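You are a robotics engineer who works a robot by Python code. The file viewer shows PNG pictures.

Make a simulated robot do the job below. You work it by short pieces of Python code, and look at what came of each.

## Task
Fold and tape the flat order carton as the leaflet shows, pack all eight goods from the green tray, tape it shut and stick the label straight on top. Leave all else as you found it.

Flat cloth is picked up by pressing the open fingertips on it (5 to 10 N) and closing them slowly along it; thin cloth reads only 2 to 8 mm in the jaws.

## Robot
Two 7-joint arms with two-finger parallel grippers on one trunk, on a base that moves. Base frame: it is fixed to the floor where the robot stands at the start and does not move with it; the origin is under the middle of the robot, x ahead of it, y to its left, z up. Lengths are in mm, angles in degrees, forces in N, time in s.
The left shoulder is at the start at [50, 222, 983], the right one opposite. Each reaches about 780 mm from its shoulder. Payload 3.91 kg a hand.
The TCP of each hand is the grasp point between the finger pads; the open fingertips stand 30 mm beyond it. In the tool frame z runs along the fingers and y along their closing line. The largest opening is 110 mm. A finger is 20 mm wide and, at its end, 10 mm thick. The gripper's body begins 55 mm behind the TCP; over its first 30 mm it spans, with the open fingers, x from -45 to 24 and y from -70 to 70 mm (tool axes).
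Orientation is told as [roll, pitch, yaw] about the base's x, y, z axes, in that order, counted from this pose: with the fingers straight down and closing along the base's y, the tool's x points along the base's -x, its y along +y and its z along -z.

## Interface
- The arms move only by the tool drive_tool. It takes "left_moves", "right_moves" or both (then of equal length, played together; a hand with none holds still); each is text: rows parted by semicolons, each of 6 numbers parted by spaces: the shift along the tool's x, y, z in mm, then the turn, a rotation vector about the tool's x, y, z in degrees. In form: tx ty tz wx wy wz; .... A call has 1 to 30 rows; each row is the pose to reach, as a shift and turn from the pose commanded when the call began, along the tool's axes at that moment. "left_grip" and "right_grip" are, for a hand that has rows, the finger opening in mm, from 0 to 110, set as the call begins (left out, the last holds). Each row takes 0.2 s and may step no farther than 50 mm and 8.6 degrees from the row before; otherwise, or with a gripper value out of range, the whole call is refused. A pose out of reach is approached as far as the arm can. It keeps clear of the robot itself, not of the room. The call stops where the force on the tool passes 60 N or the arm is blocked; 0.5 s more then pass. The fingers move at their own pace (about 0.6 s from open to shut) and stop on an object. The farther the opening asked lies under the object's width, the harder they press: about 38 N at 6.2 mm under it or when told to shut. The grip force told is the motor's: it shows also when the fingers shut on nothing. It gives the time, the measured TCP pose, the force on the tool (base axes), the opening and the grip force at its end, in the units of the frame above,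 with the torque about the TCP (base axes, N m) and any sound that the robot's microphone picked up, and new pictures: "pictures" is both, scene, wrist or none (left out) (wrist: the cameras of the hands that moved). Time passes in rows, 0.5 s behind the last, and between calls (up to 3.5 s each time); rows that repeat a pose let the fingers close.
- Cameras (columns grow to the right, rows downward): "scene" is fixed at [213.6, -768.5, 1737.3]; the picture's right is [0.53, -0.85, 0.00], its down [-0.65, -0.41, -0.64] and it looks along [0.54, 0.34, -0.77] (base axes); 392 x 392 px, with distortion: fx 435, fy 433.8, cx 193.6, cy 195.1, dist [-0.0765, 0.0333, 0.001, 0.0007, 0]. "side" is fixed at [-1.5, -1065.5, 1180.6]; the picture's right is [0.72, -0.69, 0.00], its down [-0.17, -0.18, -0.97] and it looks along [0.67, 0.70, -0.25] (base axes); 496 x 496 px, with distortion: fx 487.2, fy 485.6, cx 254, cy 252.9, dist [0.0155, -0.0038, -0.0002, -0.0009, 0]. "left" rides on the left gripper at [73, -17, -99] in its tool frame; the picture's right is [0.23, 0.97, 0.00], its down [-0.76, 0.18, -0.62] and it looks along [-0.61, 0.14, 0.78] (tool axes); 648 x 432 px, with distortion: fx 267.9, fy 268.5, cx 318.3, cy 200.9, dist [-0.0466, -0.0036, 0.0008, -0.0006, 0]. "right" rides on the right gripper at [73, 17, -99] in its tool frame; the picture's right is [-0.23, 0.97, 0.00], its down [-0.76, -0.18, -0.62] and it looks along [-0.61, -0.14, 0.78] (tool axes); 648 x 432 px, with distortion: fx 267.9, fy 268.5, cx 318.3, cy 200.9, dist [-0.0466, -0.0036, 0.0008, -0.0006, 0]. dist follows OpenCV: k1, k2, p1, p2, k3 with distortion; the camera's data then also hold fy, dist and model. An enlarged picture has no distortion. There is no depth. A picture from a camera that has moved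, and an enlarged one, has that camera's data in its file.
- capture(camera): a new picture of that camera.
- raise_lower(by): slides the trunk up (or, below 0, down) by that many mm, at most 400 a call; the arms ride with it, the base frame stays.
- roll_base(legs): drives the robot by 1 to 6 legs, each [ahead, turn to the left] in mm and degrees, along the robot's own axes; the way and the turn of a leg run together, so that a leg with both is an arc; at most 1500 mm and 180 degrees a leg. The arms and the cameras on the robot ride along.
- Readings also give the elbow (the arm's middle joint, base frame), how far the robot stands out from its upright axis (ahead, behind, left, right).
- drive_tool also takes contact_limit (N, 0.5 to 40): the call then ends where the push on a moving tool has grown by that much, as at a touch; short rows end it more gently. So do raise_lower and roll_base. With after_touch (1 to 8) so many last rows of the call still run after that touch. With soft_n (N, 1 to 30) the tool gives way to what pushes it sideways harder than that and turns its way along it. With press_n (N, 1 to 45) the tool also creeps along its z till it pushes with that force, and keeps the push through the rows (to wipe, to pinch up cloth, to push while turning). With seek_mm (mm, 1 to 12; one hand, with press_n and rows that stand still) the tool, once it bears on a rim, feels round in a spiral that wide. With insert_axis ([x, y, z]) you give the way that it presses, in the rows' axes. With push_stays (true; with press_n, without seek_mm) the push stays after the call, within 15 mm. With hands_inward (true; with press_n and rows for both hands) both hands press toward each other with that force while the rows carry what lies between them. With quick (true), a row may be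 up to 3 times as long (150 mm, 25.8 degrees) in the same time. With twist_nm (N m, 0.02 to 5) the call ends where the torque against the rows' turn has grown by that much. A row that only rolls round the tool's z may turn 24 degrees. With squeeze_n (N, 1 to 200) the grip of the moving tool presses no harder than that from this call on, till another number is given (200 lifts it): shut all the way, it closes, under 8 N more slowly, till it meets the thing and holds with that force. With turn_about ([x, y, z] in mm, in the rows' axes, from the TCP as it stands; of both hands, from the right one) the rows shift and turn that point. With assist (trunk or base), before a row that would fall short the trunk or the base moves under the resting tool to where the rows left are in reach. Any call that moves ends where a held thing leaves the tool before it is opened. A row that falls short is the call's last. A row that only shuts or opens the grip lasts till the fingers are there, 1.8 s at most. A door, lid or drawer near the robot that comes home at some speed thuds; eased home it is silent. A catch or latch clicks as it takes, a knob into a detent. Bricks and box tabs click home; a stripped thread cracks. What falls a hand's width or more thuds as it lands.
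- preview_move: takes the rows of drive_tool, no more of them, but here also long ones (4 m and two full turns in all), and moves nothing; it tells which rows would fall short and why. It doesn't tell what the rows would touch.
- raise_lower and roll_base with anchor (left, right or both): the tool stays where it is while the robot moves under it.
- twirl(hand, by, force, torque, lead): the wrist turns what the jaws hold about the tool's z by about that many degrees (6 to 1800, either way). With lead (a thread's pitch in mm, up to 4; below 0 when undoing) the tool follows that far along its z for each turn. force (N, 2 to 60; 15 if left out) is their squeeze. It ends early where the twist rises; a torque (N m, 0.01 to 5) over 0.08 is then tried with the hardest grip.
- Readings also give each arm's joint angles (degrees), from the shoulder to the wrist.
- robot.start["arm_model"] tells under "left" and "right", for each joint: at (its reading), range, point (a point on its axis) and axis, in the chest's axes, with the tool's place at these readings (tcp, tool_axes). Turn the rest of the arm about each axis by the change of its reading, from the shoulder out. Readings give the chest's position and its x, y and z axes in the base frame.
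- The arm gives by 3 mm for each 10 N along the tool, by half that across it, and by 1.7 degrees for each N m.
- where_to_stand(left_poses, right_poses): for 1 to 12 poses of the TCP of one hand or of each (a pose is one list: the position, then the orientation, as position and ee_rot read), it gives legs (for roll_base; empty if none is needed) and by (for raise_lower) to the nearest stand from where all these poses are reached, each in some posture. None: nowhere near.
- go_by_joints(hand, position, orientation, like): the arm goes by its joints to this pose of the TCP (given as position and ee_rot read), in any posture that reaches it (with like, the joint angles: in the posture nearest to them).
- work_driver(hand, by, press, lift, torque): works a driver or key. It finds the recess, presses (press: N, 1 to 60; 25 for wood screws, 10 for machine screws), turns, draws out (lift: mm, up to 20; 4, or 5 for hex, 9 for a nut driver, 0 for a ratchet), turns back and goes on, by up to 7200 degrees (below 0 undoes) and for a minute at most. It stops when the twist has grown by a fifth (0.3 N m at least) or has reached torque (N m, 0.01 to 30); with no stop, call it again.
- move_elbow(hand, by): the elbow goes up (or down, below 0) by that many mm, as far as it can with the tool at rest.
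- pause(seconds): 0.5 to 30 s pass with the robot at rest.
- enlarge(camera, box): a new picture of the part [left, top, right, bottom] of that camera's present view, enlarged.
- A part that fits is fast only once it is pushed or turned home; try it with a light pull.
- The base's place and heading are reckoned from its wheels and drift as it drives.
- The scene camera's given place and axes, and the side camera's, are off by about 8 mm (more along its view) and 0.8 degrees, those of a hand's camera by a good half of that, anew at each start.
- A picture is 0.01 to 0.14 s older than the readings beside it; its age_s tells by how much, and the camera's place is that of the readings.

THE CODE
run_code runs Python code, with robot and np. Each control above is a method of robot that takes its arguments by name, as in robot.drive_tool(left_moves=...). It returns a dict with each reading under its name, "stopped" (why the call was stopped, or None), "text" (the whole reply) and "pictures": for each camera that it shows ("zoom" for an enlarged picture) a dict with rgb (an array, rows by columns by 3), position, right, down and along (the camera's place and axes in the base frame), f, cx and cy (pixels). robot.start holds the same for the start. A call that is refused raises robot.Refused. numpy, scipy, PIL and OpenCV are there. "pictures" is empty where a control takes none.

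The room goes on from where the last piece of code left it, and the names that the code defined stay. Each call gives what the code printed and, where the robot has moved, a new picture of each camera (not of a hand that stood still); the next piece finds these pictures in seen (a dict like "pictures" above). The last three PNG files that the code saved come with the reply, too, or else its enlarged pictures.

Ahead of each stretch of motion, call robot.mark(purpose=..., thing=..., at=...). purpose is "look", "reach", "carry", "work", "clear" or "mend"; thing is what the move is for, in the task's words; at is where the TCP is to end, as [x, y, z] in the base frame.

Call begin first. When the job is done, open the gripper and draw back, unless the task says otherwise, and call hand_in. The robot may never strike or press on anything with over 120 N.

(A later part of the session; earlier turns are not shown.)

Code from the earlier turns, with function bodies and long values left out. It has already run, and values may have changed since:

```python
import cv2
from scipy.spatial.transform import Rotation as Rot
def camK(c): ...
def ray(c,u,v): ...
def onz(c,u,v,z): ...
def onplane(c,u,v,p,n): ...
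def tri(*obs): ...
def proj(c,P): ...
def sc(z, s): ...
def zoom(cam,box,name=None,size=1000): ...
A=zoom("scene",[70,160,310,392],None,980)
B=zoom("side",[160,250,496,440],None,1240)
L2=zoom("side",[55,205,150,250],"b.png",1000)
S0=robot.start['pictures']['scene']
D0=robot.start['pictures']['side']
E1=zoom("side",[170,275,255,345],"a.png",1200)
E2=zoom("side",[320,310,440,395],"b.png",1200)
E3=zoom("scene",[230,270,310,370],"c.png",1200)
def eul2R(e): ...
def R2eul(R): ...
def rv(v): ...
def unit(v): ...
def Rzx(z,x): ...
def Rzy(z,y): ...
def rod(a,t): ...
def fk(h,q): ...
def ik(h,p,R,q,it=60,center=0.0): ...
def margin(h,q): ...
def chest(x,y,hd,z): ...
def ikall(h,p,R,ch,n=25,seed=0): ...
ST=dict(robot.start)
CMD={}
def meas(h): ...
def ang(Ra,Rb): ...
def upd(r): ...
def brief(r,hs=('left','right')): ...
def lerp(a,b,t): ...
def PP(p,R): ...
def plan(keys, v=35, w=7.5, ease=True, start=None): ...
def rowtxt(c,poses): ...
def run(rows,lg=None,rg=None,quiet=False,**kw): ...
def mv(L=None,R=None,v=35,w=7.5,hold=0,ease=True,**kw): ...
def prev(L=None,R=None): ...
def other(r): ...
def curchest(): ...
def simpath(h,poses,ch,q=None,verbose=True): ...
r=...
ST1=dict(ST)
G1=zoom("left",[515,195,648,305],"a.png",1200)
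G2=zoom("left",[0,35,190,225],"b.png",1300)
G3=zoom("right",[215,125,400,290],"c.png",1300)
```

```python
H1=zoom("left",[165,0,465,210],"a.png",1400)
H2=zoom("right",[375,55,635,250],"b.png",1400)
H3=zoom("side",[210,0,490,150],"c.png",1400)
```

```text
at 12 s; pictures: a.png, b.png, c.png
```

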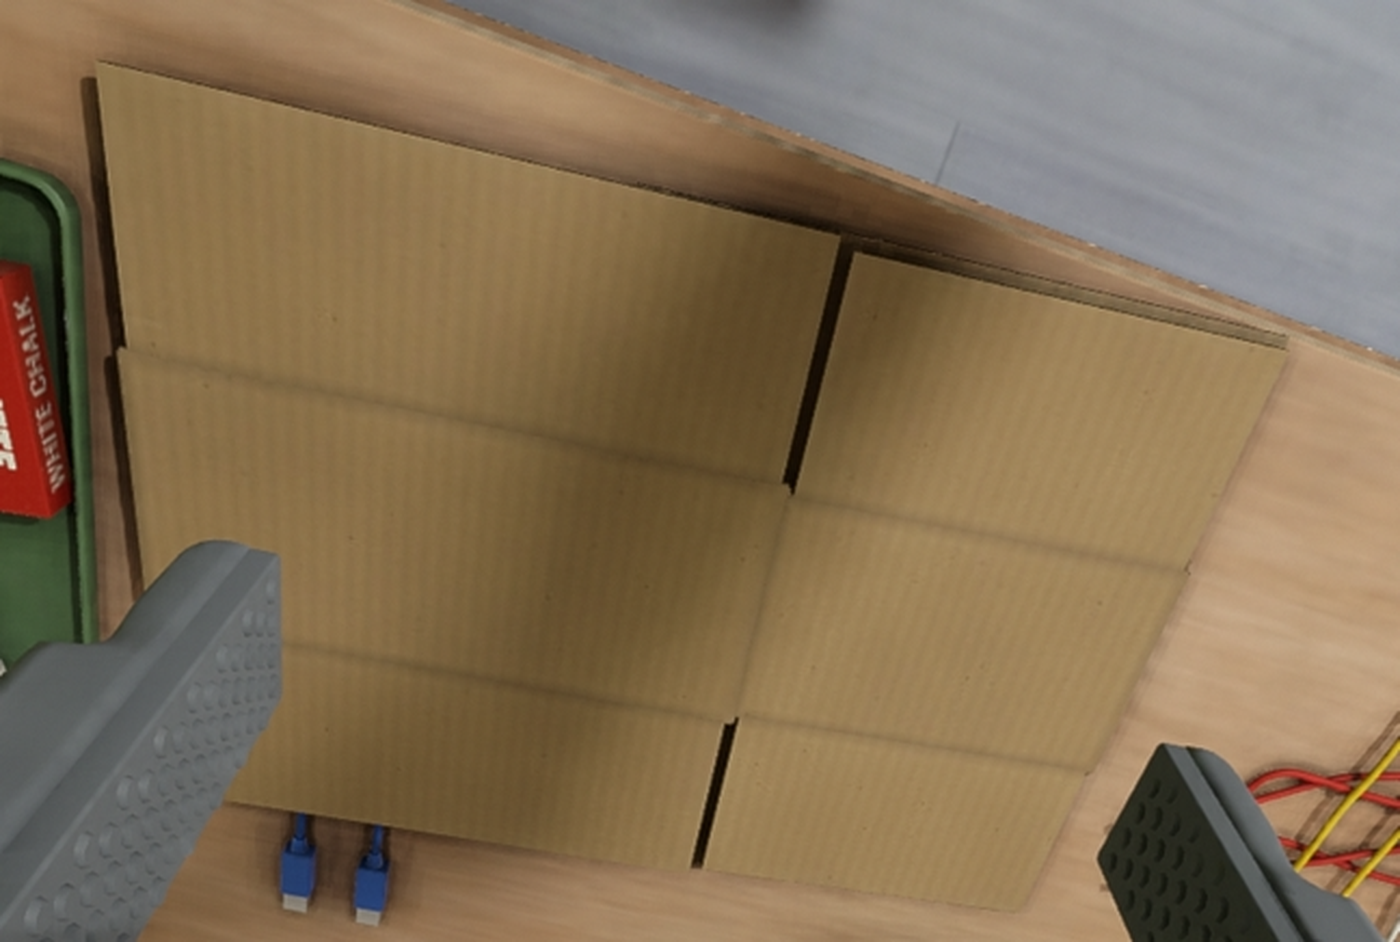

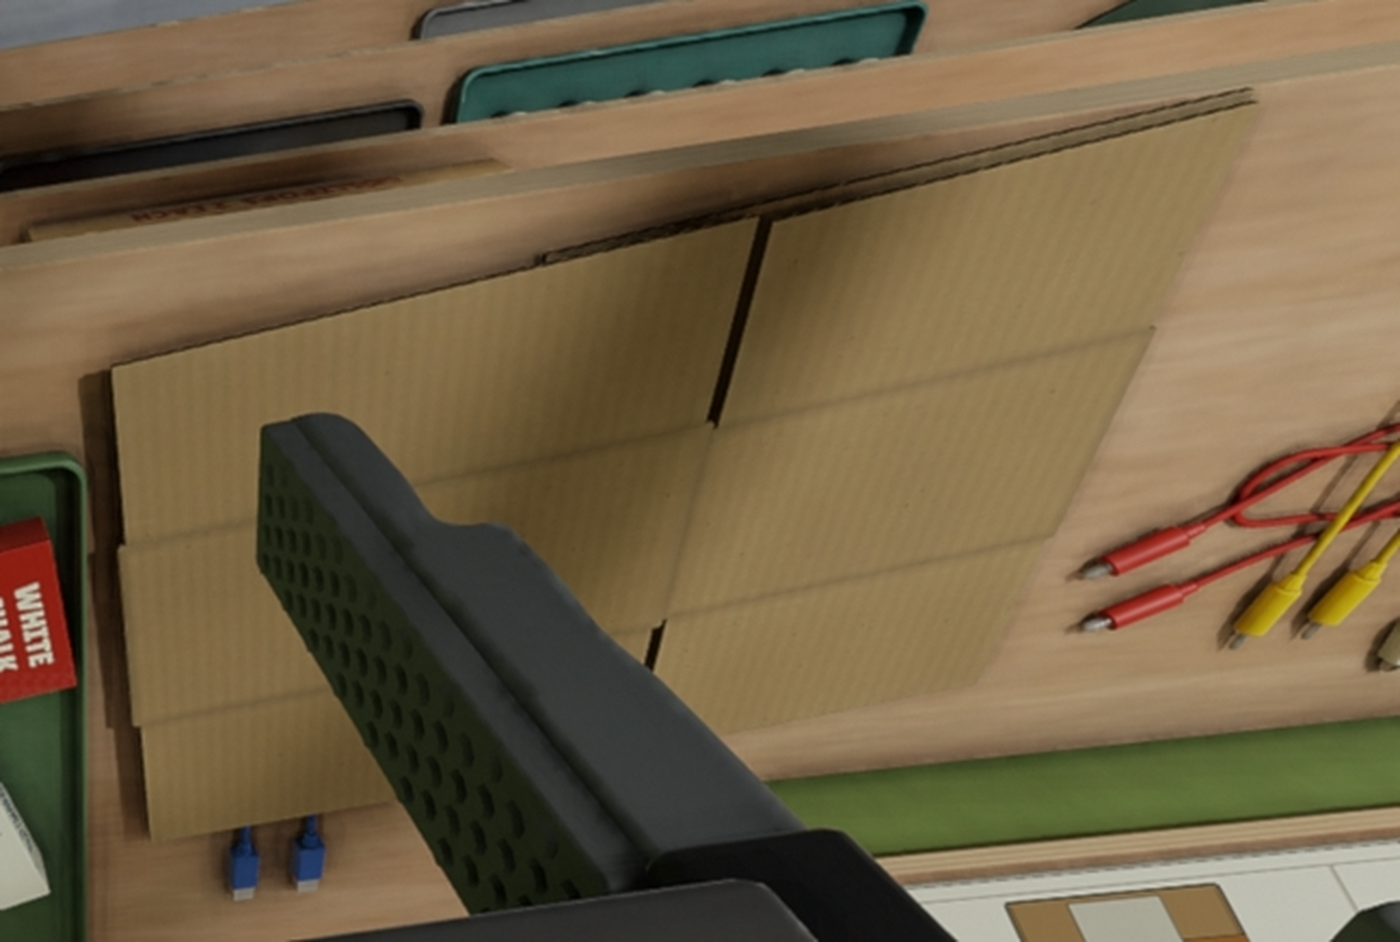

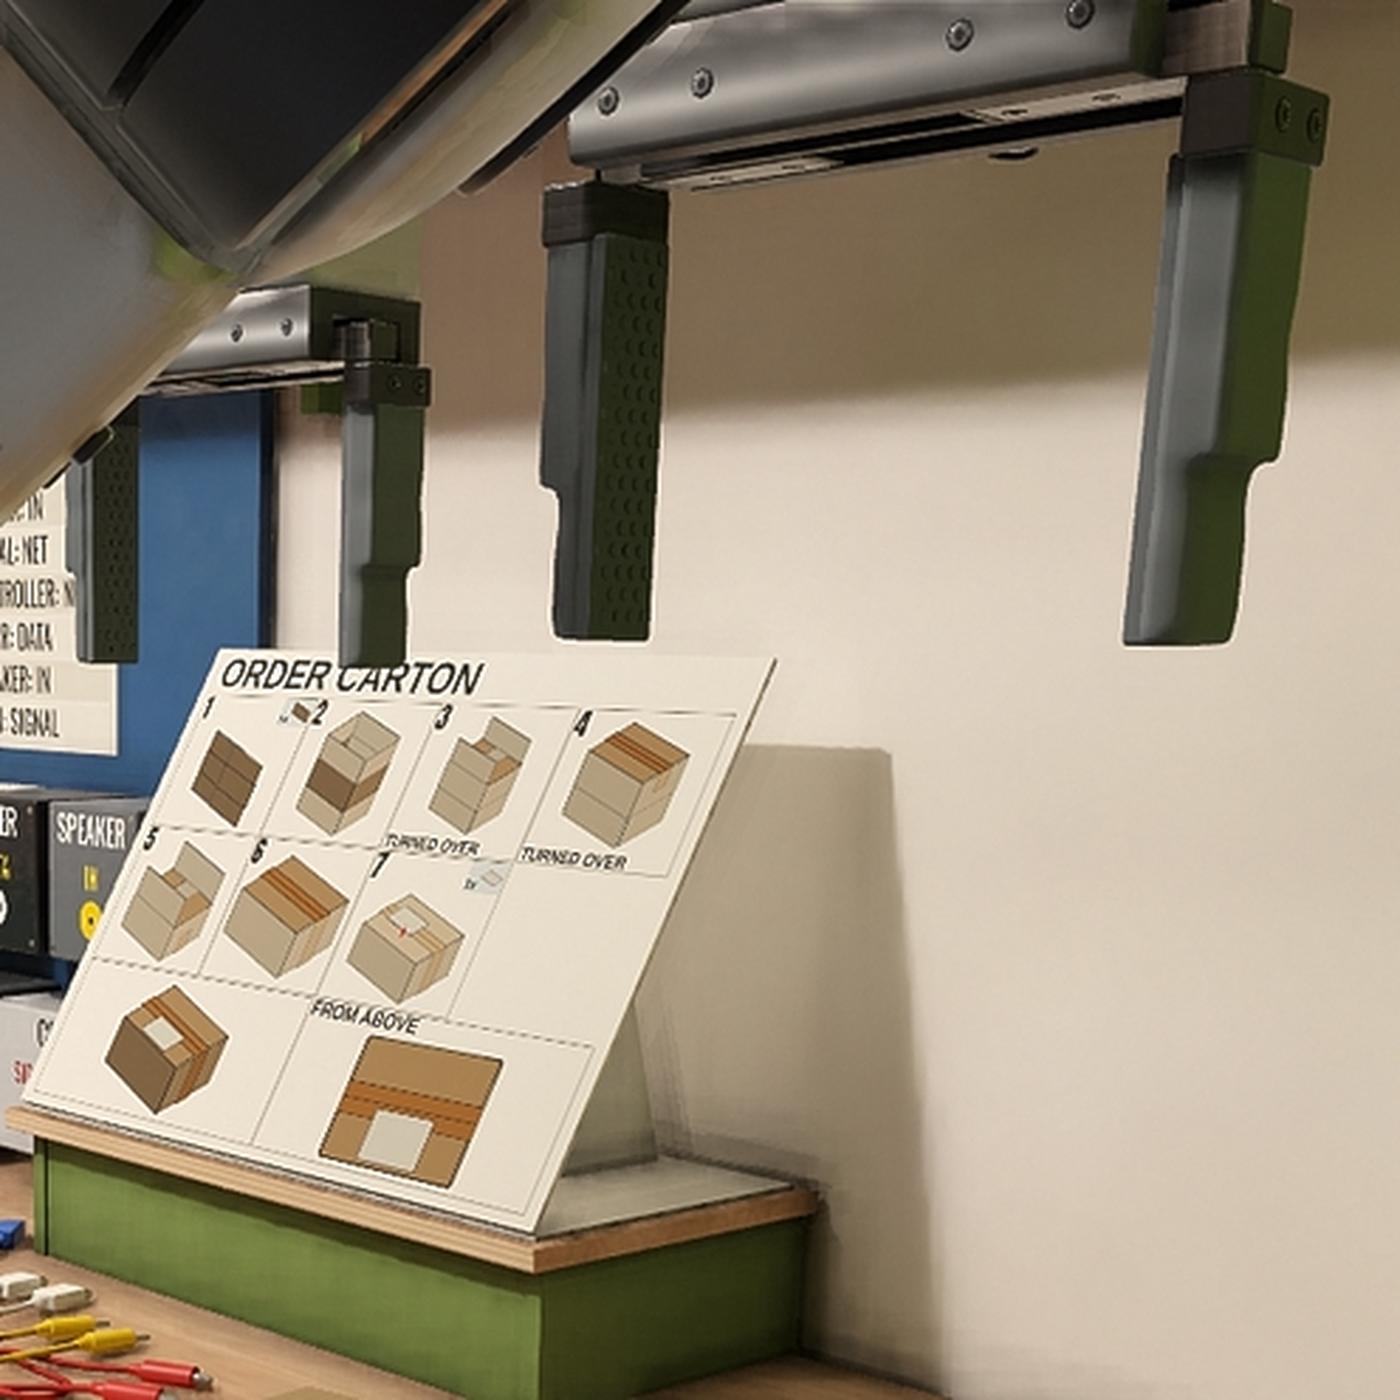

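```python
from scipy.optimize import least_squares
A2=zoom("scene",[250,210,392,392],None,980); A3=zoom("scene",[0,60,90,150],None,980)
H4=zoom("scene",[100,130,220,250],"a.png",1200)
for c,n,s in [(A,'scene',0),(A2,'scene',0),(A3,'scene',0),(E3,'scene',0),(H4,'scene',0),(S0,'scene',0),(B,'side',0),(E1,'side',0),(E2,'side',0),(H3,'side',0),(L2,'side',0),(D0,'side',0),(G1,'left',0),(G2,'left',0),(H1,'left',0),(G3,'right',0),(H2,'right',0)]: c['cam']=n
CORR={n:np.zeros(6) for n in('scene','side','left','right')}
def fix(c,x=None):
    x=CORR[c['cam']] if x is None else x
    R=np.array([c['right'],c['down'],c['along']]).T; R=Rot.from_matrix(R).as_matrix()
    d=dict(c); d['position']=np.array(c['position'])+R@x[:3]; R2=R@rv(x[3:]); d['right'],d['down'],d['along']=R2.T
    return d
def toolpt(h,v,st=None):
    st=st or ST; return np.array(st[h+'_position'])+eul2R(st[h+'_ee_rot'])@np.array(v,float)
OBS={
 'nr':[(H1,97,62),(H2,113,367),(E2,330,843),(E3,327,1100)],
 'cn':[(H1,119,349),(H2,119,547),(E2,682,655),(E3,560,697),(G2,1085,245),(G3,1094,197)],
 'cf':[(H2,134,725),(E2,1022,447),(E3,806,232),(G3,1112,418)],
 'fr':[(H2,151,840),(A,941,424),(B,1047,563),(G3,1133,559)],
 'sl_long':[(H1,840,237),(H2,759,217),(E1,895,833)],
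 'sl_short':[(H1,855,253),(H2,773,223),(E1,887,813)],
 'nl':[(H1,1285,350),(H2,1255,104),(E1,84,515),(A,79,450)],
 'an':[(H1,1190,572),(H2,1155,326),(E1,552,371)],
 'af':[(H1,1091,773),(H2,1055,537),(E1,1043,230)],
 'sin_n':[(H1,790,489),(H2,713,424),(A,402,474),(B,396,526)],
 'sin_f':[(H1,731,721),(H2,659,625),(A,501,343),(B,530,476)],
 'sfar':[(H1,697,868),(A,571,249),(B,623,442)],
 'chalk_nl':[(E2,816,695),(E3,693,850),(G2,976,180),(G3,1008,190)],
 'chalk_fl':[(E2,1070,511),(E3,866,457),(G2,1022,408),(G3,1042,371)],
 'chalk_nr':[(E2,1185,823),(E3,988,1002),(G2,819,154),(G3,864,227)],
 'chalk_fr':[(E3,1147,596),(G2,884,388),(G3,909,399)],
 'cand_nr':[(A2,696,576),(G2,766,437),(G3,806,484)],
 'cand_nl':[(A2,575,543),(G2,877,432),(G3,902,447)],
 'cand_fr':[(A2,722,326),(G3,917,656)],'cand_fl':[(A2,613,296),(G3,1008,625)],
 'tea_fl':[(A2,806,657),(G2,615,392),(G3,692,495)],'tea_fr':[(A2,928,753),(G2,456,333),(G3,563,496)],
 'tea_nr':[(A2,810,918),(G2,405,93),(G3,551,322)],'tea_nl':[(G2,589,165),(G3,693,322)],
 'bis_nr':[(G2,134,117),(G3,344,423)],'bis_nl':[(G2,327,189),(G3,484,423)],'bis_fl':[(G2,402,472),(G3,504,625)],'bis_fr':[(G2,242,419),(G3,385,626)],
 'che_nr':[(G2,555,513),(G3,621,603)],'che_nl':[(G2,683,545),(G3,725,599)],'che_fl':[(G2,722,711),(G3,742,741)],'che_fr':[(G2,603,684),(G3,642,747)],
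 'lab_nl':[(A3,85,648),(G1,686,309),(L2,902,444)],'lab_nr':[(A3,328,695),(G1,450,322)],'lab_fr':[(A3,515,450),(G1,300,524)],'lab_fl':[(A3,283,407),(G1,505,513)],
 'stand':[(A,514,157),(B,582,413)],
}
KN=[]
for c,h,px in [(H1,'left',[(279,555,1,-1),(281,692,-1,-1),(1163,745,1,1),(1098,860,-1,1)]),(G3,'right',[(195,260,1,-1),(267,400,-1,-1)]),(H2,'right',[(261,428,1,1),(258,565,-1,1)])]:
    for u,v,sx,sy in px:
        P=toolpt(h,[10*sx,55*sy,30],ST1); KN.append((c,u,v,P)); print(h,(u,v),proj(c,P)[0])
for h in('left','right'):
    for sx,sy in[(1,1),(-1,1),(1,-1),(-1,-1)]:
        P=toolpt(h,[10*sx,55*sy,30],ST1);print(h,sx,sy,proj(H3,P)[0],proj(H4,P)[0])
for k,o in OBS.items(): print(k,tri(*o))
```

```text
left (279, 555) [279.  573.2]
left (281, 692) [279.6 721.5]
left (1163, 745) [1153.4  759.1]
left (1098, 860) [1087.7  878.9]
right (195, 260) [184.2 232.8]
right (267, 400) [262.9 378. ]
right (261, 428) [243.  391.3]
right (258, 565) [242.2 537.1]
left 1 1 [104.3 674.3] [330.8 801.4]
left -1 1 [151.  673.9] [405.3 723.4]
left 1 -1 [344.4 676.9] [ 880.1 1106.3]
left -1 -1 [391.9 676.4] [ 950.3 1019.2]
right 1 1 [600.7 645.8] [1665.  2660.6]
right -1 1 [665.2 645.9] [1740.1 2516.9]
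right 1 -1 [1136.2  643.5] [2543.4 3240.2]
right -1 -1 [1196.   643.7] [2605.3 3072.5]
nr (array([ 530.6, -709.8,  842.2]), [2.7, 11.5, 1.0, 11.4])
cn (array([ 618.4, -715.5,  842. ]), [2.8, 11.0, 3.3, 14.9, 3.0, 10.6])
cf (array([ 728.6, -716.3,  844. ]), [11.3, 6.8, 16.6, 11.6])
fr (array([ 814.4, -713. ,  845.2]), [12.1, 16.8, 8.3, 12.2])
sl_long (array([ 529.9, -464.4,  841.7]), [3.9, 10.8, 7.0])
sl_short (array([ 533.9, -458. ,  841.3]), [4.2, 10.9, 6.9])
nl (array([ 533.7, -280.8,  831.9]), [6.7, 16.7, 6.7, 11.7])
an (array([ 620.1, -285.9,  835.6]), [4.5, 13.9, 9.5])
af (array([ 721.9, -286.6,  836.2]), [4.7, 14.8, 10.4])
sin_n (array([ 618.9, -455.4,  840.6]), [4.2, 15.7, 12.1, 4.3])
sin_f (array([ 725.7, -456.4,  842. ]), [4.0, 17.7, 12.6, 6.2])
sfar (array([ 804.3, -451.9,  845.6]), [6.2, 7.0, 2.0])
chalk_nl (array([ 599. , -745.6,  854.6]), [1.4, 11.9, 2.4, 12.8])
chalk_fl (array([ 684.1, -741.5,  855.3]), [2.4, 12.3, 2.1, 14.3])
chalk_nr (array([ 601.3, -800.1,  855. ]), [1.6, 11.6, 2.0, 12.5])
chalk_fr (array([ 684.8, -795.7,  858.7]), [12.1, 2.2, 13.7])
cand_nr (array([ 713.1, -844.2,  866.7]), [12.0, 3.1, 14.2])
cand_nl (array([ 702.6, -799.8,  865.2]), [14.1, 3.3, 16.5])
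cand_fr (array([ 814. , -815.4,  886.7]), [13.7, 13.7])
cand_fl (array([ 809.5, -772. ,  880.1]), [14.9, 14.9])
tea_fl (array([ 699. , -890.2,  876.3]), [11.1, 3.0, 13.7])
tea_fr (array([ 685.9, -940.9,  877.4]), [11.0, 3.6, 14.2])
tea_nr (array([ 602.7, -920.6,  876.8]), [9.6, 2.7, 11.9])
tea_nl (array([ 622.5, -881.7,  861.3]), [4.9, 4.9])
bis_nr (array([  638.7, -1035.3,   858.5]), [3.7, 3.7])
bis_nl (array([ 649.8, -977.6,  862.1]), [4.4, 4.4])
bis_fl (array([  771.2, -1012.8,   855.9]), [5.1, 5.1])
bis_fr (array([  758.7, -1067.5,   855.4]), [4.9, 4.9])
che_nr (array([ 780.7, -959.4,  849.3]), [2.7, 2.7])
che_nl (array([ 788.6, -910.7,  848.5]), [4.5, 4.5])
che_fl (array([ 891.8, -927.1,  846.5]), [6.7, 6.7])
che_fr (array([ 882.9, -978.3,  848.3]), [5.7, 5.7])
lab_nl (array([759.5, 230.3, 901.3]), [5.4, 11.1, 5.9])
lab_nr (array([820.9, 227.5, 845.9]), [0.3, 0.3])
lab_fr (array([935.2, 260. , 849.7]), [2.4, 2.4])
lab_fl (array([911.1, 337.7, 850. ]), [1.9, 1.9])
stand (array([ 867.2, -366.6,  827.3]), [3.0, 3.0])
at 12 s; pictures: a.png
```

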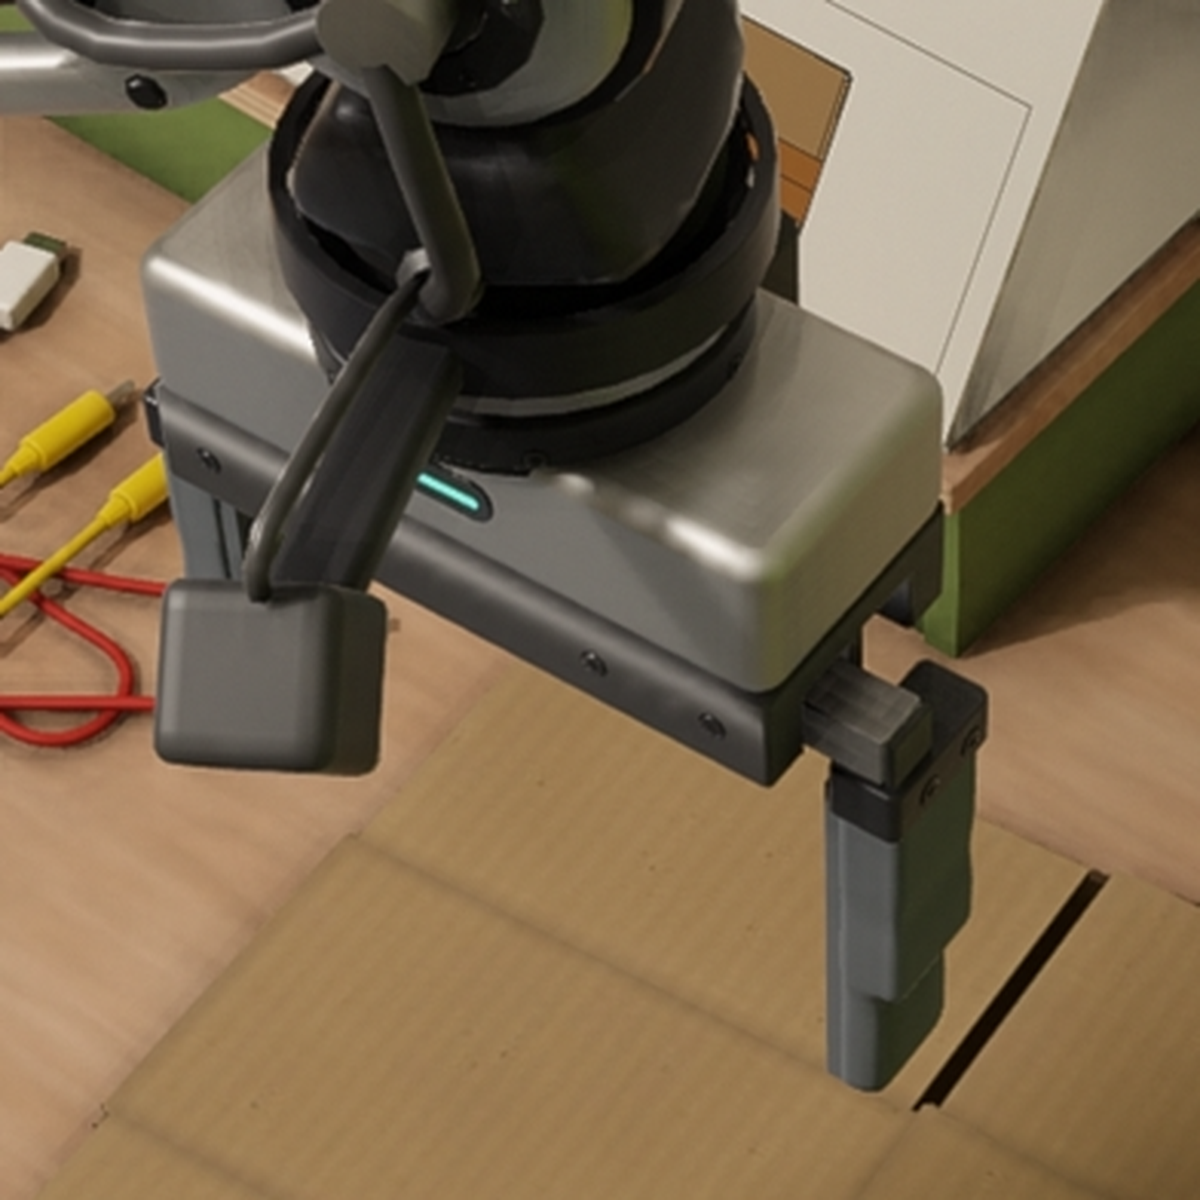

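```python
for c,h,px in [(H3,'right',[(588,640,1,1),(648,640,-1,1),(1124,643,1,-1)]),(H3,'left',[(93,662,1,1),(137,661,-1,1),(340,667,1,-1)]),(H4,'left',[(829,1072,1,-1)])]:
    for u,v,sx,sy in px: KN.append((c,u,v,toolpt(h,[10*sx,55*sy,30],ST1)))
DRIFT=np.zeros(3); PIV=np.array([600,-450,0.])
def fix(c,x=None,dr=None):
    x=CORR[c['cam']] if x is None else x
    R=np.array([c['right'],c['down'],c['along']]).T; R=Rot.from_matrix(R).as_matrix()
    d=dict(c); p=np.array(c['position'])+R@x[:3]; R2=R@rv(x[3:])
    if c['cam'] in('scene','side'):
        dr=DRIFT if dr is None else dr
        Q=rv([0,0,dr[2]]); p=Q@(p-PIV)+PIV+[dr[0],dr[1],0]; R2=Q@R2
    d['position']=p; d['right'],d['down'],d['along']=R2.T
    return d
def nrm(c,u,v):
    d=c.get('dist',None)
    if d is None: d=np.zeros(5)
    return cv2.undistortPointsIter(np.array([[[u,v]]],float),camK(c),np.array(d,float),None,None,(3,50,1e-9))[0,0]
def resid(cf,n,P):
    q=P-cf['position']; z=q@cf['along']; return np.array([q@cf['right']/z-n[0],q@cf['down']/z-n[1]]),z
def bundle(OBS,KN):
    names=list(OBS); cams=['scene','side','left','right']
    O=[(i,c,nrm(c,u,v)) for i,k in enumerate(names) for c,u,v in OBS[k]]; K=[(c,nrm(c,u,v),P) for c,u,v,P in KN]
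    ims={id(c):c for _,c,_ in O}; ims.update({id(c):c for c,_,_ in K})
    P0=np.array([tri(*[(fix(c),u,v) for c,u,v in OBS[k]])[0] for k in names])
    def f(x):
        X=x[:24].reshape(4,6);dr=x[24:27];P=x[27:].reshape(-1,3)
        F={i:fix(c,X[cams.index(c['cam'])],dr) for i,c in ims.items()}
        r=[]
        for i,c,n in O:
            e,z=resid(F[id(c)],n,P[i]); r+=list(e*z/0.6)
        for c,n,Pk in K:
            e,z=resid(F[id(c)],n,Pk); r+=list(e*z/(0.5 if c['cam'] in('left','right') else 1.0))
        r+=list((X[:2]/[5,5,10,.5,.5,.5]).ravel())+list((X[2:]/[2.5,2.5,3,.35,.35,.35]).ravel())+list(dr/[15,15,1.5])
        return np.array(r)
    s=least_squares(f,np.r_[np.array([CORR[n] for n in cams]).ravel(),DRIFT,P0.ravel()],loss='soft_l1',f_scale=2)
    return s,{n:s.x[6*i:6*i+6] for i,n in enumerate(cams)},s.x[24:27],dict(zip(names,s.x[27:].reshape(-1,3)))
s,CORR,DRIFT,PTS=bundle(OBS,KN)
np.set_printoptions(precision=2);print(s.cost,len(s.fun),CORR,DRIFT);np.set_printoptions(precision=1)
def T(*o): return tri(*[(fix(c),u,v) for c,u,v in o])
for k,o in OBS.items(): print(k,PTS[k],T(*o)[1])
for c,u,v,P in KN: print(c['cam'],(proj(fix(c),P)[0]-[u,v]),end=';')
```

```text
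72.6326012673972 273 {'scene': array([-0.3 , -0.39, -4.7 ,  0.03,  0.58, -0.73]), 'side': array([ 0.48, -0.48, -2.29, -0.33,  0.3 , -0.21]), 'left': array([-0.83,  1.78,  1.09, -0.19,  0.03, -0.  ]), 'right': array([-4.03, -2.25,  0.6 ,  0.36,  0.98, -0.58])} [-4.42 -5.7  -0.54]
nr [ 533.  -714.6  833.1] [0.1, 0.3, 0.3, 0.2]
cn [ 622.4 -717.9  832.6] [0.6, 0.1, 0.7, 0.6, 0.5, 0.7]
cf [ 735.1 -717.3  832.1] [0.3, 0.1, 0.3, 0.3]
fr [ 825.2 -713.   831.2] [0.4, 0.7, 0.1, 0.2]
sl_long [ 531.1 -461.1  833. ] [0.2, 0.1, 0.3]
sl_short [ 535.2 -454.7  832.6] [0.1, 0.1, 0.1]
nl [ 533.5 -283.2  826.9] [0.5, 0.4, 0.9, 0.2]
an [ 622.9 -278.7  826.2] [0.3, 0.5, 0.5]
af [ 727.3 -278.3  826.3] [0.4, 1.0, 0.7]
sin_n [ 621.5 -457.1  832.9] [0.4, 0.4, 0.6, 0.2]
sin_f [ 730.8 -457.4  833.4] [0.2, 0.7, 0.2, 1.0]
sfar [ 817.9 -456.1  832.8] [0.4, 0.9, 1.0]
chalk_nl [ 603.4 -751.   844.8] [0.3, 0.3, 0.3, 0.3]
chalk_fl [ 690.9 -746.8  844.9] [0.3, 0.4, 0.1, 0.6]
chalk_nr [ 606.3 -806.4  844.8] [0.2, 0.1, 0.3, 0.0]
chalk_fr [ 693.2 -802.1  845. ] [0.4, 0.5, 0.2]
cand_nr [ 723.3 -852.1  852. ] [0.6, 0.4, 0.2]
cand_nl [ 711.6 -805.7  851.7] [2.0, 0.6, 2.5]
cand_fr [ 844.4 -821.9  852. ] [0.6, 0.6]
cand_fl [ 833.2 -775.9  851.8] [0.4, 0.4]
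tea_fl [ 709.9 -900.   860.7] [0.5, 0.3, 0.4]
tea_fr [ 697.5 -953.   860.4] [0.3, 0.1, 0.2]
tea_nr [ 610.8 -931.9  860.8] [1.0, 0.3, 1.1]
tea_nl [ 621.8 -877.4  861.9] [0.2, 0.2]
bis_nr [  637.9 -1028.    861.1] [0.3, 0.3]
bis_nl [ 648.9 -971.3  864.1] [0.0, 0.0]
bis_fl [  767.1 -1002.8   860.5] [0.3, 0.3]
bis_fr [  754.8 -1056.3   860.3] [0.3, 0.3]
che_nr [ 775.2 -949.5  855.8] [2.4, 2.4]
che_nl [ 783.5 -902.1  853.6] [0.8, 0.8]
che_fl [ 883.3 -916.   853.2] [1.1, 1.1]
che_fr [ 874.5 -966.1  855.4] [0.2, 0.2]
lab_nl [765.  221.3 896.3] [0.2, 0.1, 0.2]
lab_nr [788.7 151.8 894.2] [0.1, 0.1]
lab_fr [895.5 184.  896.4] [0.3, 0.3]
lab_fl [875.3 258.8 894.3] [0.1, 0.1]
stand [ 874.6 -379.   819.8] [0.3, 0.3]
left [ 2.4 -4.3];left [ 0.9 10. ];left [-0.4 -4.7];left [-2.4  2.2];right [-0.3 -3.8];right [3. 2.];right [-2.1 -4.5];right [-4.  2.];side [ 6. -2.];side [ 8.3 -1.7];side [-4.5 -3.5];side [-0.9 -0.4];side [1.1 0.4];side [-8.1 -1.4];scene [-4.4 -2.8];
at 12 s; pictures: none, as the robot has not moved
```

```python
ZT=819.5
for u,v in [(545,895),(680,680),(860,400),(1110,5)]: print('rim',onz(fix(E3),u,v,837))
for u,v in [(1055,150),(1056,400),(1057,700)]: print('rim',onz(fix(G3),u,v,837))
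print('rim tri',T((E2,597,790),(E3,520,965)))
def tilt(a,x=(1,0,0)):  # tool down, tip leaning toward +y by a degrees
    return Rzx([0,np.sin(np.radians(a)),-np.cos(np.radians(a))],x)
def at(P,R,v): return (np.array(P,float)-R@np.array(v,float),R)   # pose with tool point v at P
RR=tilt(20); RL=tilt(0)
pre_r=at([718,-722.5,ZT+4.5],RR,[0,55,30+55]); pre_l=at([715,-272,ZT+1],RL,[0,10,30+55])
print(pre_r[0],pre_l[0])
mid_r=PP((CMD['right'][0]+pre_r[0])/2+[0,0,25],[10,0,-90]); mid_l=PP((CMD['left'][0]+pre_l[0])/2+[0,0,25],[0,0,90])
rows=plan({'left':[mid_l,pre_l],'right':[mid_r,pre_r]},v=40,w=8.2)
print(len(rows['left']))
for h in rows: simpath(h,rows[h],curchest())
prev(rows['left'],rows['right'])
```

```text
rim [ 585.2 -731.4  837. ]
rim [ 635.1 -735.   837. ]
rim [ 705.  -740.8  837. ]
rim [ 813.1 -749.   837. ]
rim [ 595.1 -731.5  837. ]
rim [ 715.  -741.1  837. ]
rim [ 912.  -756.8  837. ]
rim tri (array([ 572.9, -733.4,  834. ]), [0.5, 0.5])
[ 718.  -699.9  922.7] [ 715.  -262.   905.5]
24
left worst [0. 0.] min margin 11 q [  91.   25. -101.   64.  -85.   80.   40.] elbow [ 485.  -94. 1142.]
right worst [27.3  2.9] min margin 1 q [-65. 146.  32.  68. -28.  58.   0.] elbow [ 425. -804. 1234.]
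left hand would fall short: row 24 (row 24: joint 7 at its end (1 is at the shoulder); short by 5.0 mm and 147.0 degrees; another posture of the arm reaches the last pose; with assist the robot looks for a place from which the rows are in reach)
right hand would fall short: row 23, 24 (row 23: joint 1, 2 at its end (1 is at the shoulder); short by 22.0 mm and 8.0 degrees; another posture of the arm reaches the last pose; with assist the robot looks for a place from which the rows are in reach)
at 12 s; pictures: scene, side
```

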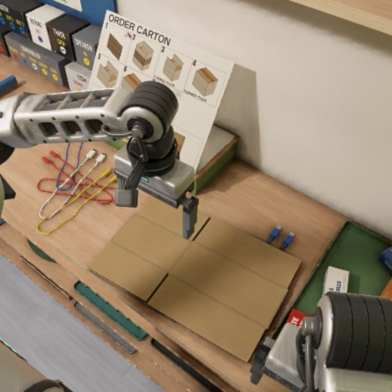

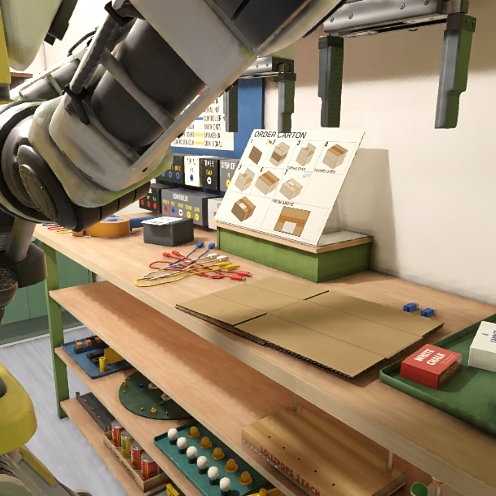

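```python
def rowtxt(c,poses):
    out=[];last=np.zeros(3)
    for p,R in poses:
        w=np.degrees(Rot.from_matrix(c[1].T@R).as_rotvec());n=np.linalg.norm(w)
        if n>1e-6:
            w2=w*(1-360/n)
            if np.linalg.norm(w2-last)<np.linalg.norm(w-last): w=w2
        last=w; out.append(' '.join('%.2f'%a for a in np.r_[c[1].T@(p-c[0]),w]))
    return '; '.join(out)
def jpath(h,q1,n=9,q0=None):
    q0=np.array(ST[h+'_joint angles'] if q0 is None else q0);c,C=curchest()
    for t in np.linspace(0,1,n):
        p,R,P,_=fk(h,q0+(np.array(q1)-q0)*t); print(' tcp',(C@p+c).round(),'z',(C@R[:,2]).round(2).tolist(),'elbow',(C@P[3]+c).round(),'wrist',(C@P[5]+c).round())
o=ikall('right',*pre_r,curchest(),n=12)
for m,q,e in o: print(m,q.round(),e.round())
qr=[q for m,q,e in o if q[5]>0 and q[1]<80][0]
jpath('right',qr)
rows=plan({'left':[mid_l,pre_l]},v=40,w=16)
prev(L=rows['left']); print(len(rows['left']))
```

```text
13 [  64.   29.  -36.   53. -113.  102.   11.] [ 436. -780. 1042.]
13 [104.  -7. 134.  53.  68.  79. -39.] [ 485. -626. 1200.]
10 [ 92. -13. 105.  53. -86. -93. 139.] [ 488. -598. 1150.]
6 [ 75. -12.  65.  53. 132. 109. -34.] [ 480. -604. 1072.]
3 [  88.   38.  -95.   53.  112.  -80. -169.] [ 435. -814. 1131.]
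3 [  66.   30.  -41.   53.   71. -100. -169.] [ 435. -786. 1048.]
 tcp [ 395. -819. 1212.] z [-0.0, -0.0, -1.0] elbow [ 156. -909. 1268.] wrist [ 395. -819. 1402.]
 tcp [ 427. -859. 1188.] z [0.1, 0.15, -0.98] elbow [ 169. -929. 1216.] wrist [ 407. -887. 1375.]
 tcp [ 464. -888. 1151.] z [0.17, 0.27, -0.95] elbow [ 193. -938. 1167.] wrist [ 431. -939. 1331.]
 tcp [ 506. -901. 1105.] z [0.2, 0.36, -0.91] elbow [ 226. -936. 1122.] wrist [ 467. -970. 1278.]
 tcp [ 553. -894. 1055.] z [0.2, 0.43, -0.88] elbow [ 266. -924. 1085.] wrist [ 515. -975. 1223.]
 tcp [ 601. -866. 1008.] z [0.16, 0.46, -0.87] elbow [ 311. -901. 1058.] wrist [ 570. -955. 1173.]
 tcp [ 646. -821.  968.] z [0.11, 0.47, -0.88] elbow [ 356. -868. 1041.] wrist [ 626. -910. 1135.]
 tcp [ 686. -764.  939.] z [0.05, 0.43, -0.9] elbow [ 399. -828. 1036.] wrist [ 677. -845. 1111.]
 tcp [ 718. -700.  923.] z [-0.0, 0.34, -0.94] elbow [ 436. -780. 1042.] wrist [ 718. -765. 1101.]
every row is in reach
13
at 12 s; pictures: scene, side
```

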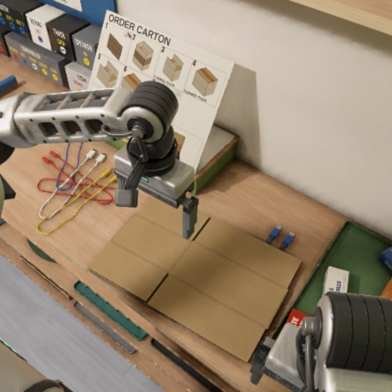

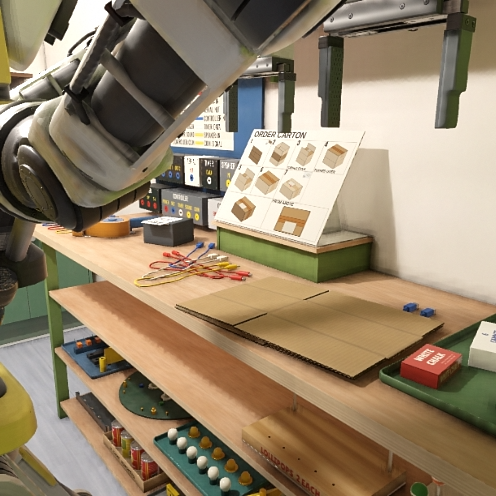

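```python
robot.mark(purpose="reach",thing="flat order carton, its two folded edges",at=pre_r[0].tolist())
r=robot.go_by_joints(hand="right",position=pre_r[0].tolist(),orientation=R2eul(pre_r[1]).tolist(),like=[78,35,-68,53,-92,90,12]); other(r)
robot.mark(purpose="reach",thing="flat order carton, left folded edge",at=pre_l[0].tolist())
r=mv(L=[mid_l,pre_l],v=40,w=8.2,lg=0)
```

```text
t=15.9 stop=None
 l p[542.6, -504.7, 1203.8] e[0.0, 0.0, -1.3] F[-0.9, -0.8, 0.8] T[-0.01, 0.02, 0.03] w109.9 g0.0 q[122, -5, -84, 62, -63, 107, -107]
 r p[718.2, -700.1, 922.4] e[-20.0, -0.2, -180.0] F[1.0, 0.1, 0.2] T[0.0, -0.02, 0.0] w110.2 g0.0 q[74, 36, -64, 52, -91, 91, 13]
base [149.8, -416.3, -1.5] chest [147.2, -417.4, 1144.8] out [680.0, 293.0, 293.0, 449.0]
t=21.2 stop=None
 l p[714.0, -259.8, 906.6] e[-0.2, 0.1, -179.9] F[-0.3, 0.3, 0.1] T[0.0, -0.02, 0.01] w0.0 g28.9 q[102, 21, -124, 64, -66, 69, 37]
  left joints allow a turn about the tool's z of: [210.0, -140.0]
at 21 s; pictures: scene, right, left, side
```

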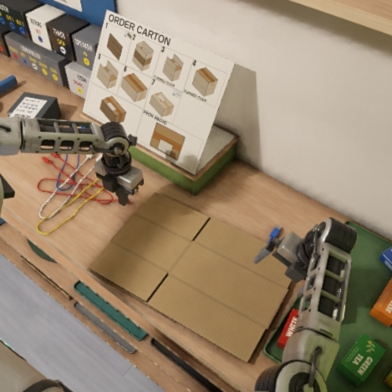

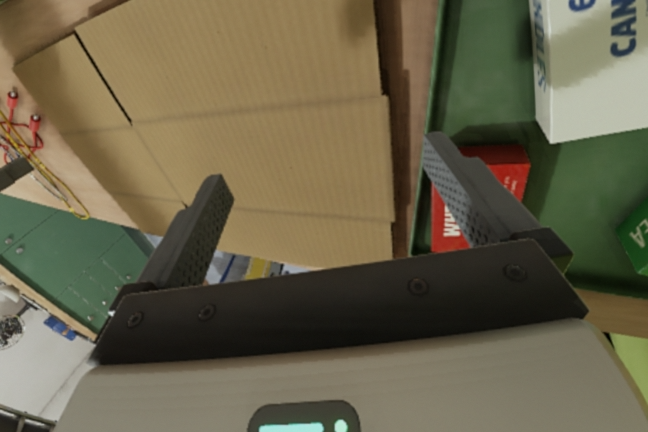

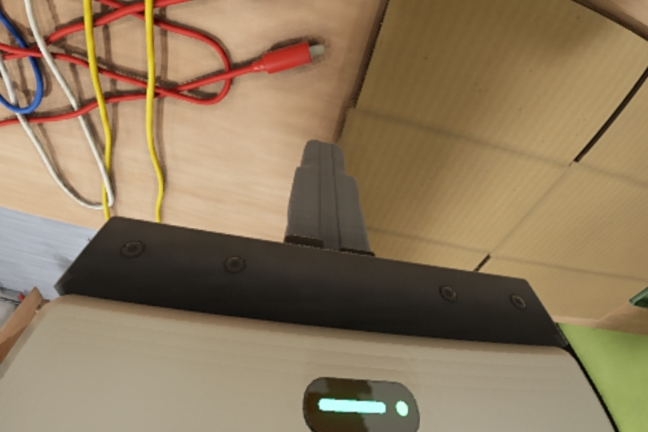

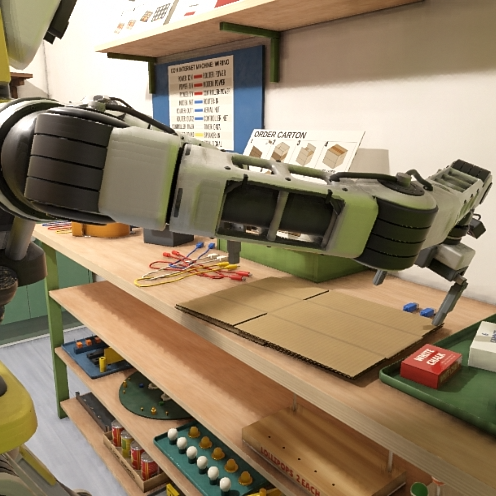

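```python
def Z(cam,box,name=None,size=1200):
    c=zoom(cam,box,name,size); c['cam']=cam; return c
def S(cam):
    c=dict(seen[cam]); c['cam']=cam; return c
J1=Z("right",[330,60,600,260],"a.png",1300); J2=Z("left",[280,60,640,290],"b.png",1400); ST2=dict(ST)
for k in ['cf','cn','chalk_fl','chalk_fr','cand_nr','cand_nl']: print(k,proj(fix(J1),PTS[k])[0])
for k in ['af','sin_f','sin_n']: print(k,proj(fix(J2),PTS[k])[0])
```

```text
cf [275.9 181.5]
cn [305.8 698. ]
chalk_fl [460.8 463.7]
chalk_fr [880.  449.7]
cand_nr [1573.1  232.7]
cand_nl [969.1 352.8]
af [245.6 264.7]
sin_f [1056.5  452.6]
sin_n [733.9 774.2]
at 21 s; pictures: a.png, b.png
```

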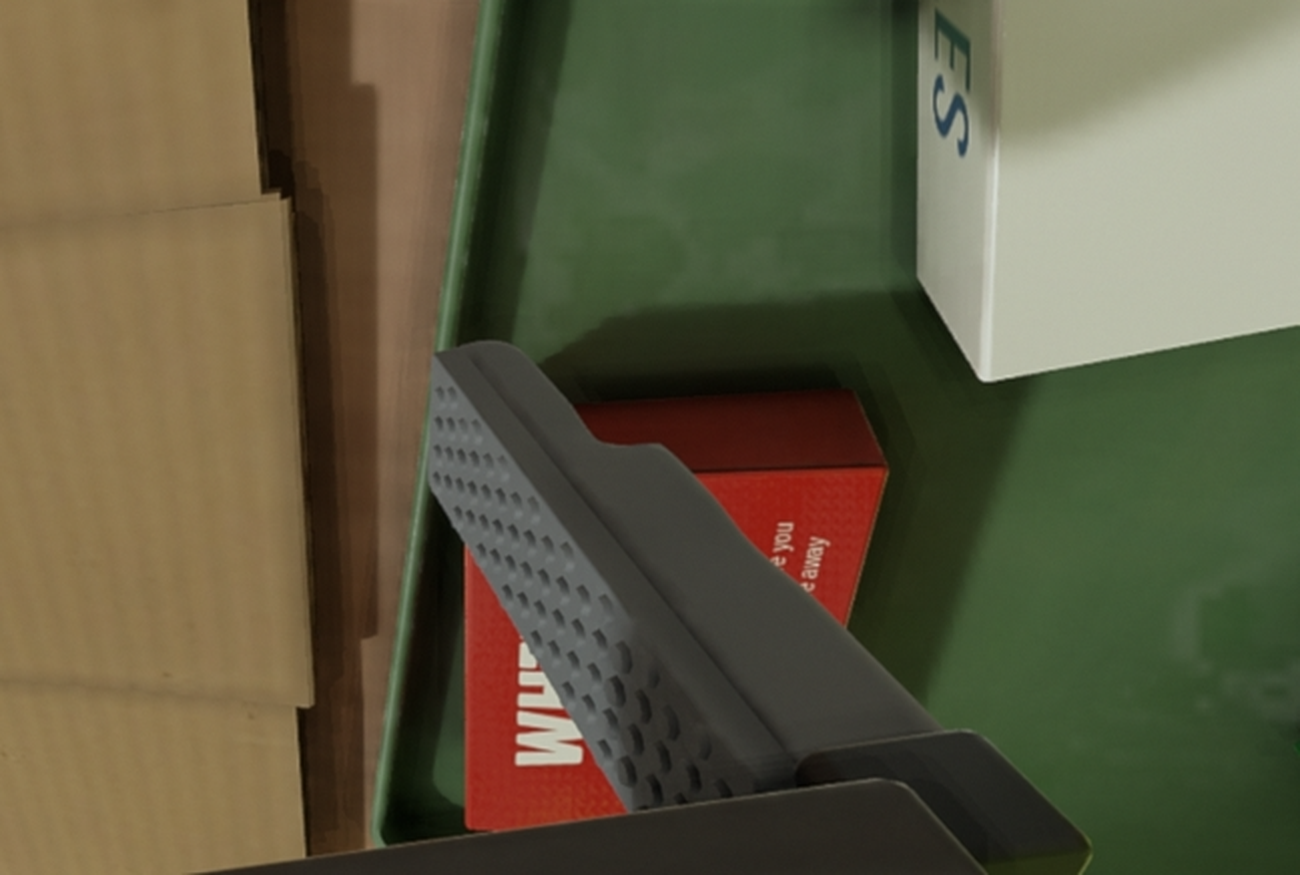

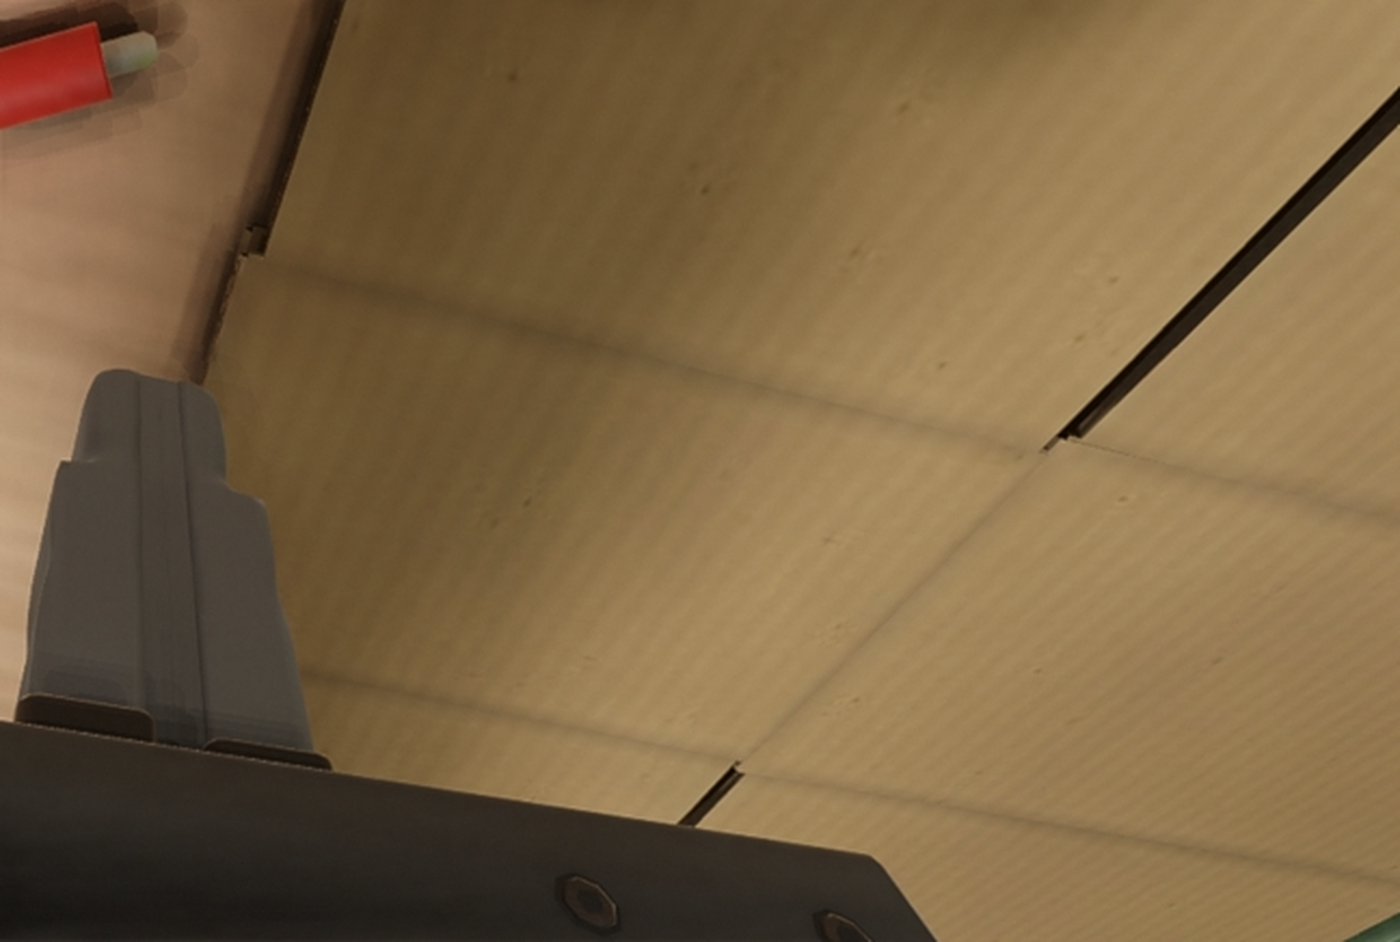

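```python
OBS['cf'].append((J1,286,198));OBS['cn'].append((J1,310,706));OBS['chalk_fr'].append((J1,888,466));OBS['cand_nl']=[(A2,575,543),(G2,877,432),(J1,986,380)]
OBS['af'].append((J2,243,254));OBS['sin_f'].append((J2,1058,443));OBS['sin_n'].append((J2,740,768))
s,CORR,DRIFT,PTS=bundle(OBS,KN)
for k in ['cf','cn','af','an','sin_f','sin_n','chalk_fr','cand_nl','stand','nl','nr']: print(k,PTS[k],T(*OBS[k])[1])
print('rim',onz(fix(J1),437,330,837),onz(fix(J1),470,50,837),'fold',onz(fix(J1),298,350,831))
robot.mark(purpose="reach",thing="flat order carton, its two folded edges",at=[715,-262,850])
dl=np.array([0,-1.5,0])
p1=at([718,-723,ZT+4.5],RR,[0,55,30+10]); l1=at(np.array([715,-272,ZT+1])+dl,RL,[0,10,30+10])
r=mv(L=[l1],R=[p1],v=20,quiet=True)
r=mv(L=[at(np.array([715,-272,ZT-4])+dl,RL,[0,10,30])],v=2.5,ease=False,contact_limit=3)
r=mv(R=[at([718,-723,ZT+4.5],RR,[0,55,30])],v=2.5,ease=False,contact_limit=3)
print(toolpt('left',[0,10,30]),toolpt('right',[0,55,30]))
```

```text
cf [ 733.4 -718.7  833.8] [0.1, 0.4, 0.8, 0.2, 0.4]
cn [ 621.7 -718.8  833.6] [0.7, 0.3, 0.9, 0.7, 0.4, 0.6, 0.4]
af [ 728.8 -278.1  824.6] [0.7, 0.8, 0.7, 0.7]
an [ 623.9 -279.   824.9] [0.4, 0.6, 0.5]
sin_f [ 731.8 -457.9  832.1] [0.5, 0.7, 0.3, 1.3, 0.4]
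sin_n [ 622.2 -457.8  832.1] [0.3, 0.3, 0.7, 0.6, 0.7]
chalk_fr [ 691.9 -802.9  846.6] [0.4, 0.6, 0.1, 0.2]
cand_nl [ 709.5 -806.   854.3] [0.7, 0.5, 1.2]
stand [ 875.5 -379.8  819. ] [0.2, 0.2]
nl [ 534.4 -283.3  825.5] [0.4, 0.4, 0.7, 0.3]
nr [ 532.6 -715.5  833.7] [0.3, 0.2, 0.4, 0.2]
rim [ 711.1 -741.8  837. ] [ 751.8 -744.6  837. ] fold [ 705.6 -719.1  831. ]
t=24.0 stop=stopped in row 6 (left hand): the force on the tool changed by as much as was asked; the commanded pose now lies on the row's line, as far along as the tool got
 l p[714.6, -262.3, 850.0] e[-0.2, 0.1, 180.0] F[-1.0, -0.3, 0.8] T[0.01, -0.01, -0.02] w0.0 g28.8 q[95, 19, -125, 60, -68, 64, 36]
  left joints allow a turn about the tool's z of: [210.0, -140.0] | stopped in row 6 (left hand): the force on the tool changed by as much as was asked; the commanded pose now lies on the row's line, as far along as the tool got
t=25.2 stop=None
 r p[719.4, -681.7, 872.5] e[-20.0, 0.0, -180.0] F[-0.8, -0.2, 0.0] T[-0.01, 0.0, -0.02] w110.2 g0.0 q[71, 33, -67, 51, -90, 84, 12]
  right joints allow a turn about the tool's z of: [160.0, -180.0]
[ 714.9 -272.1  820.1] [ 719.4 -723.1  825.5]
at 25 s; pictures: scene, right, left, side
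```

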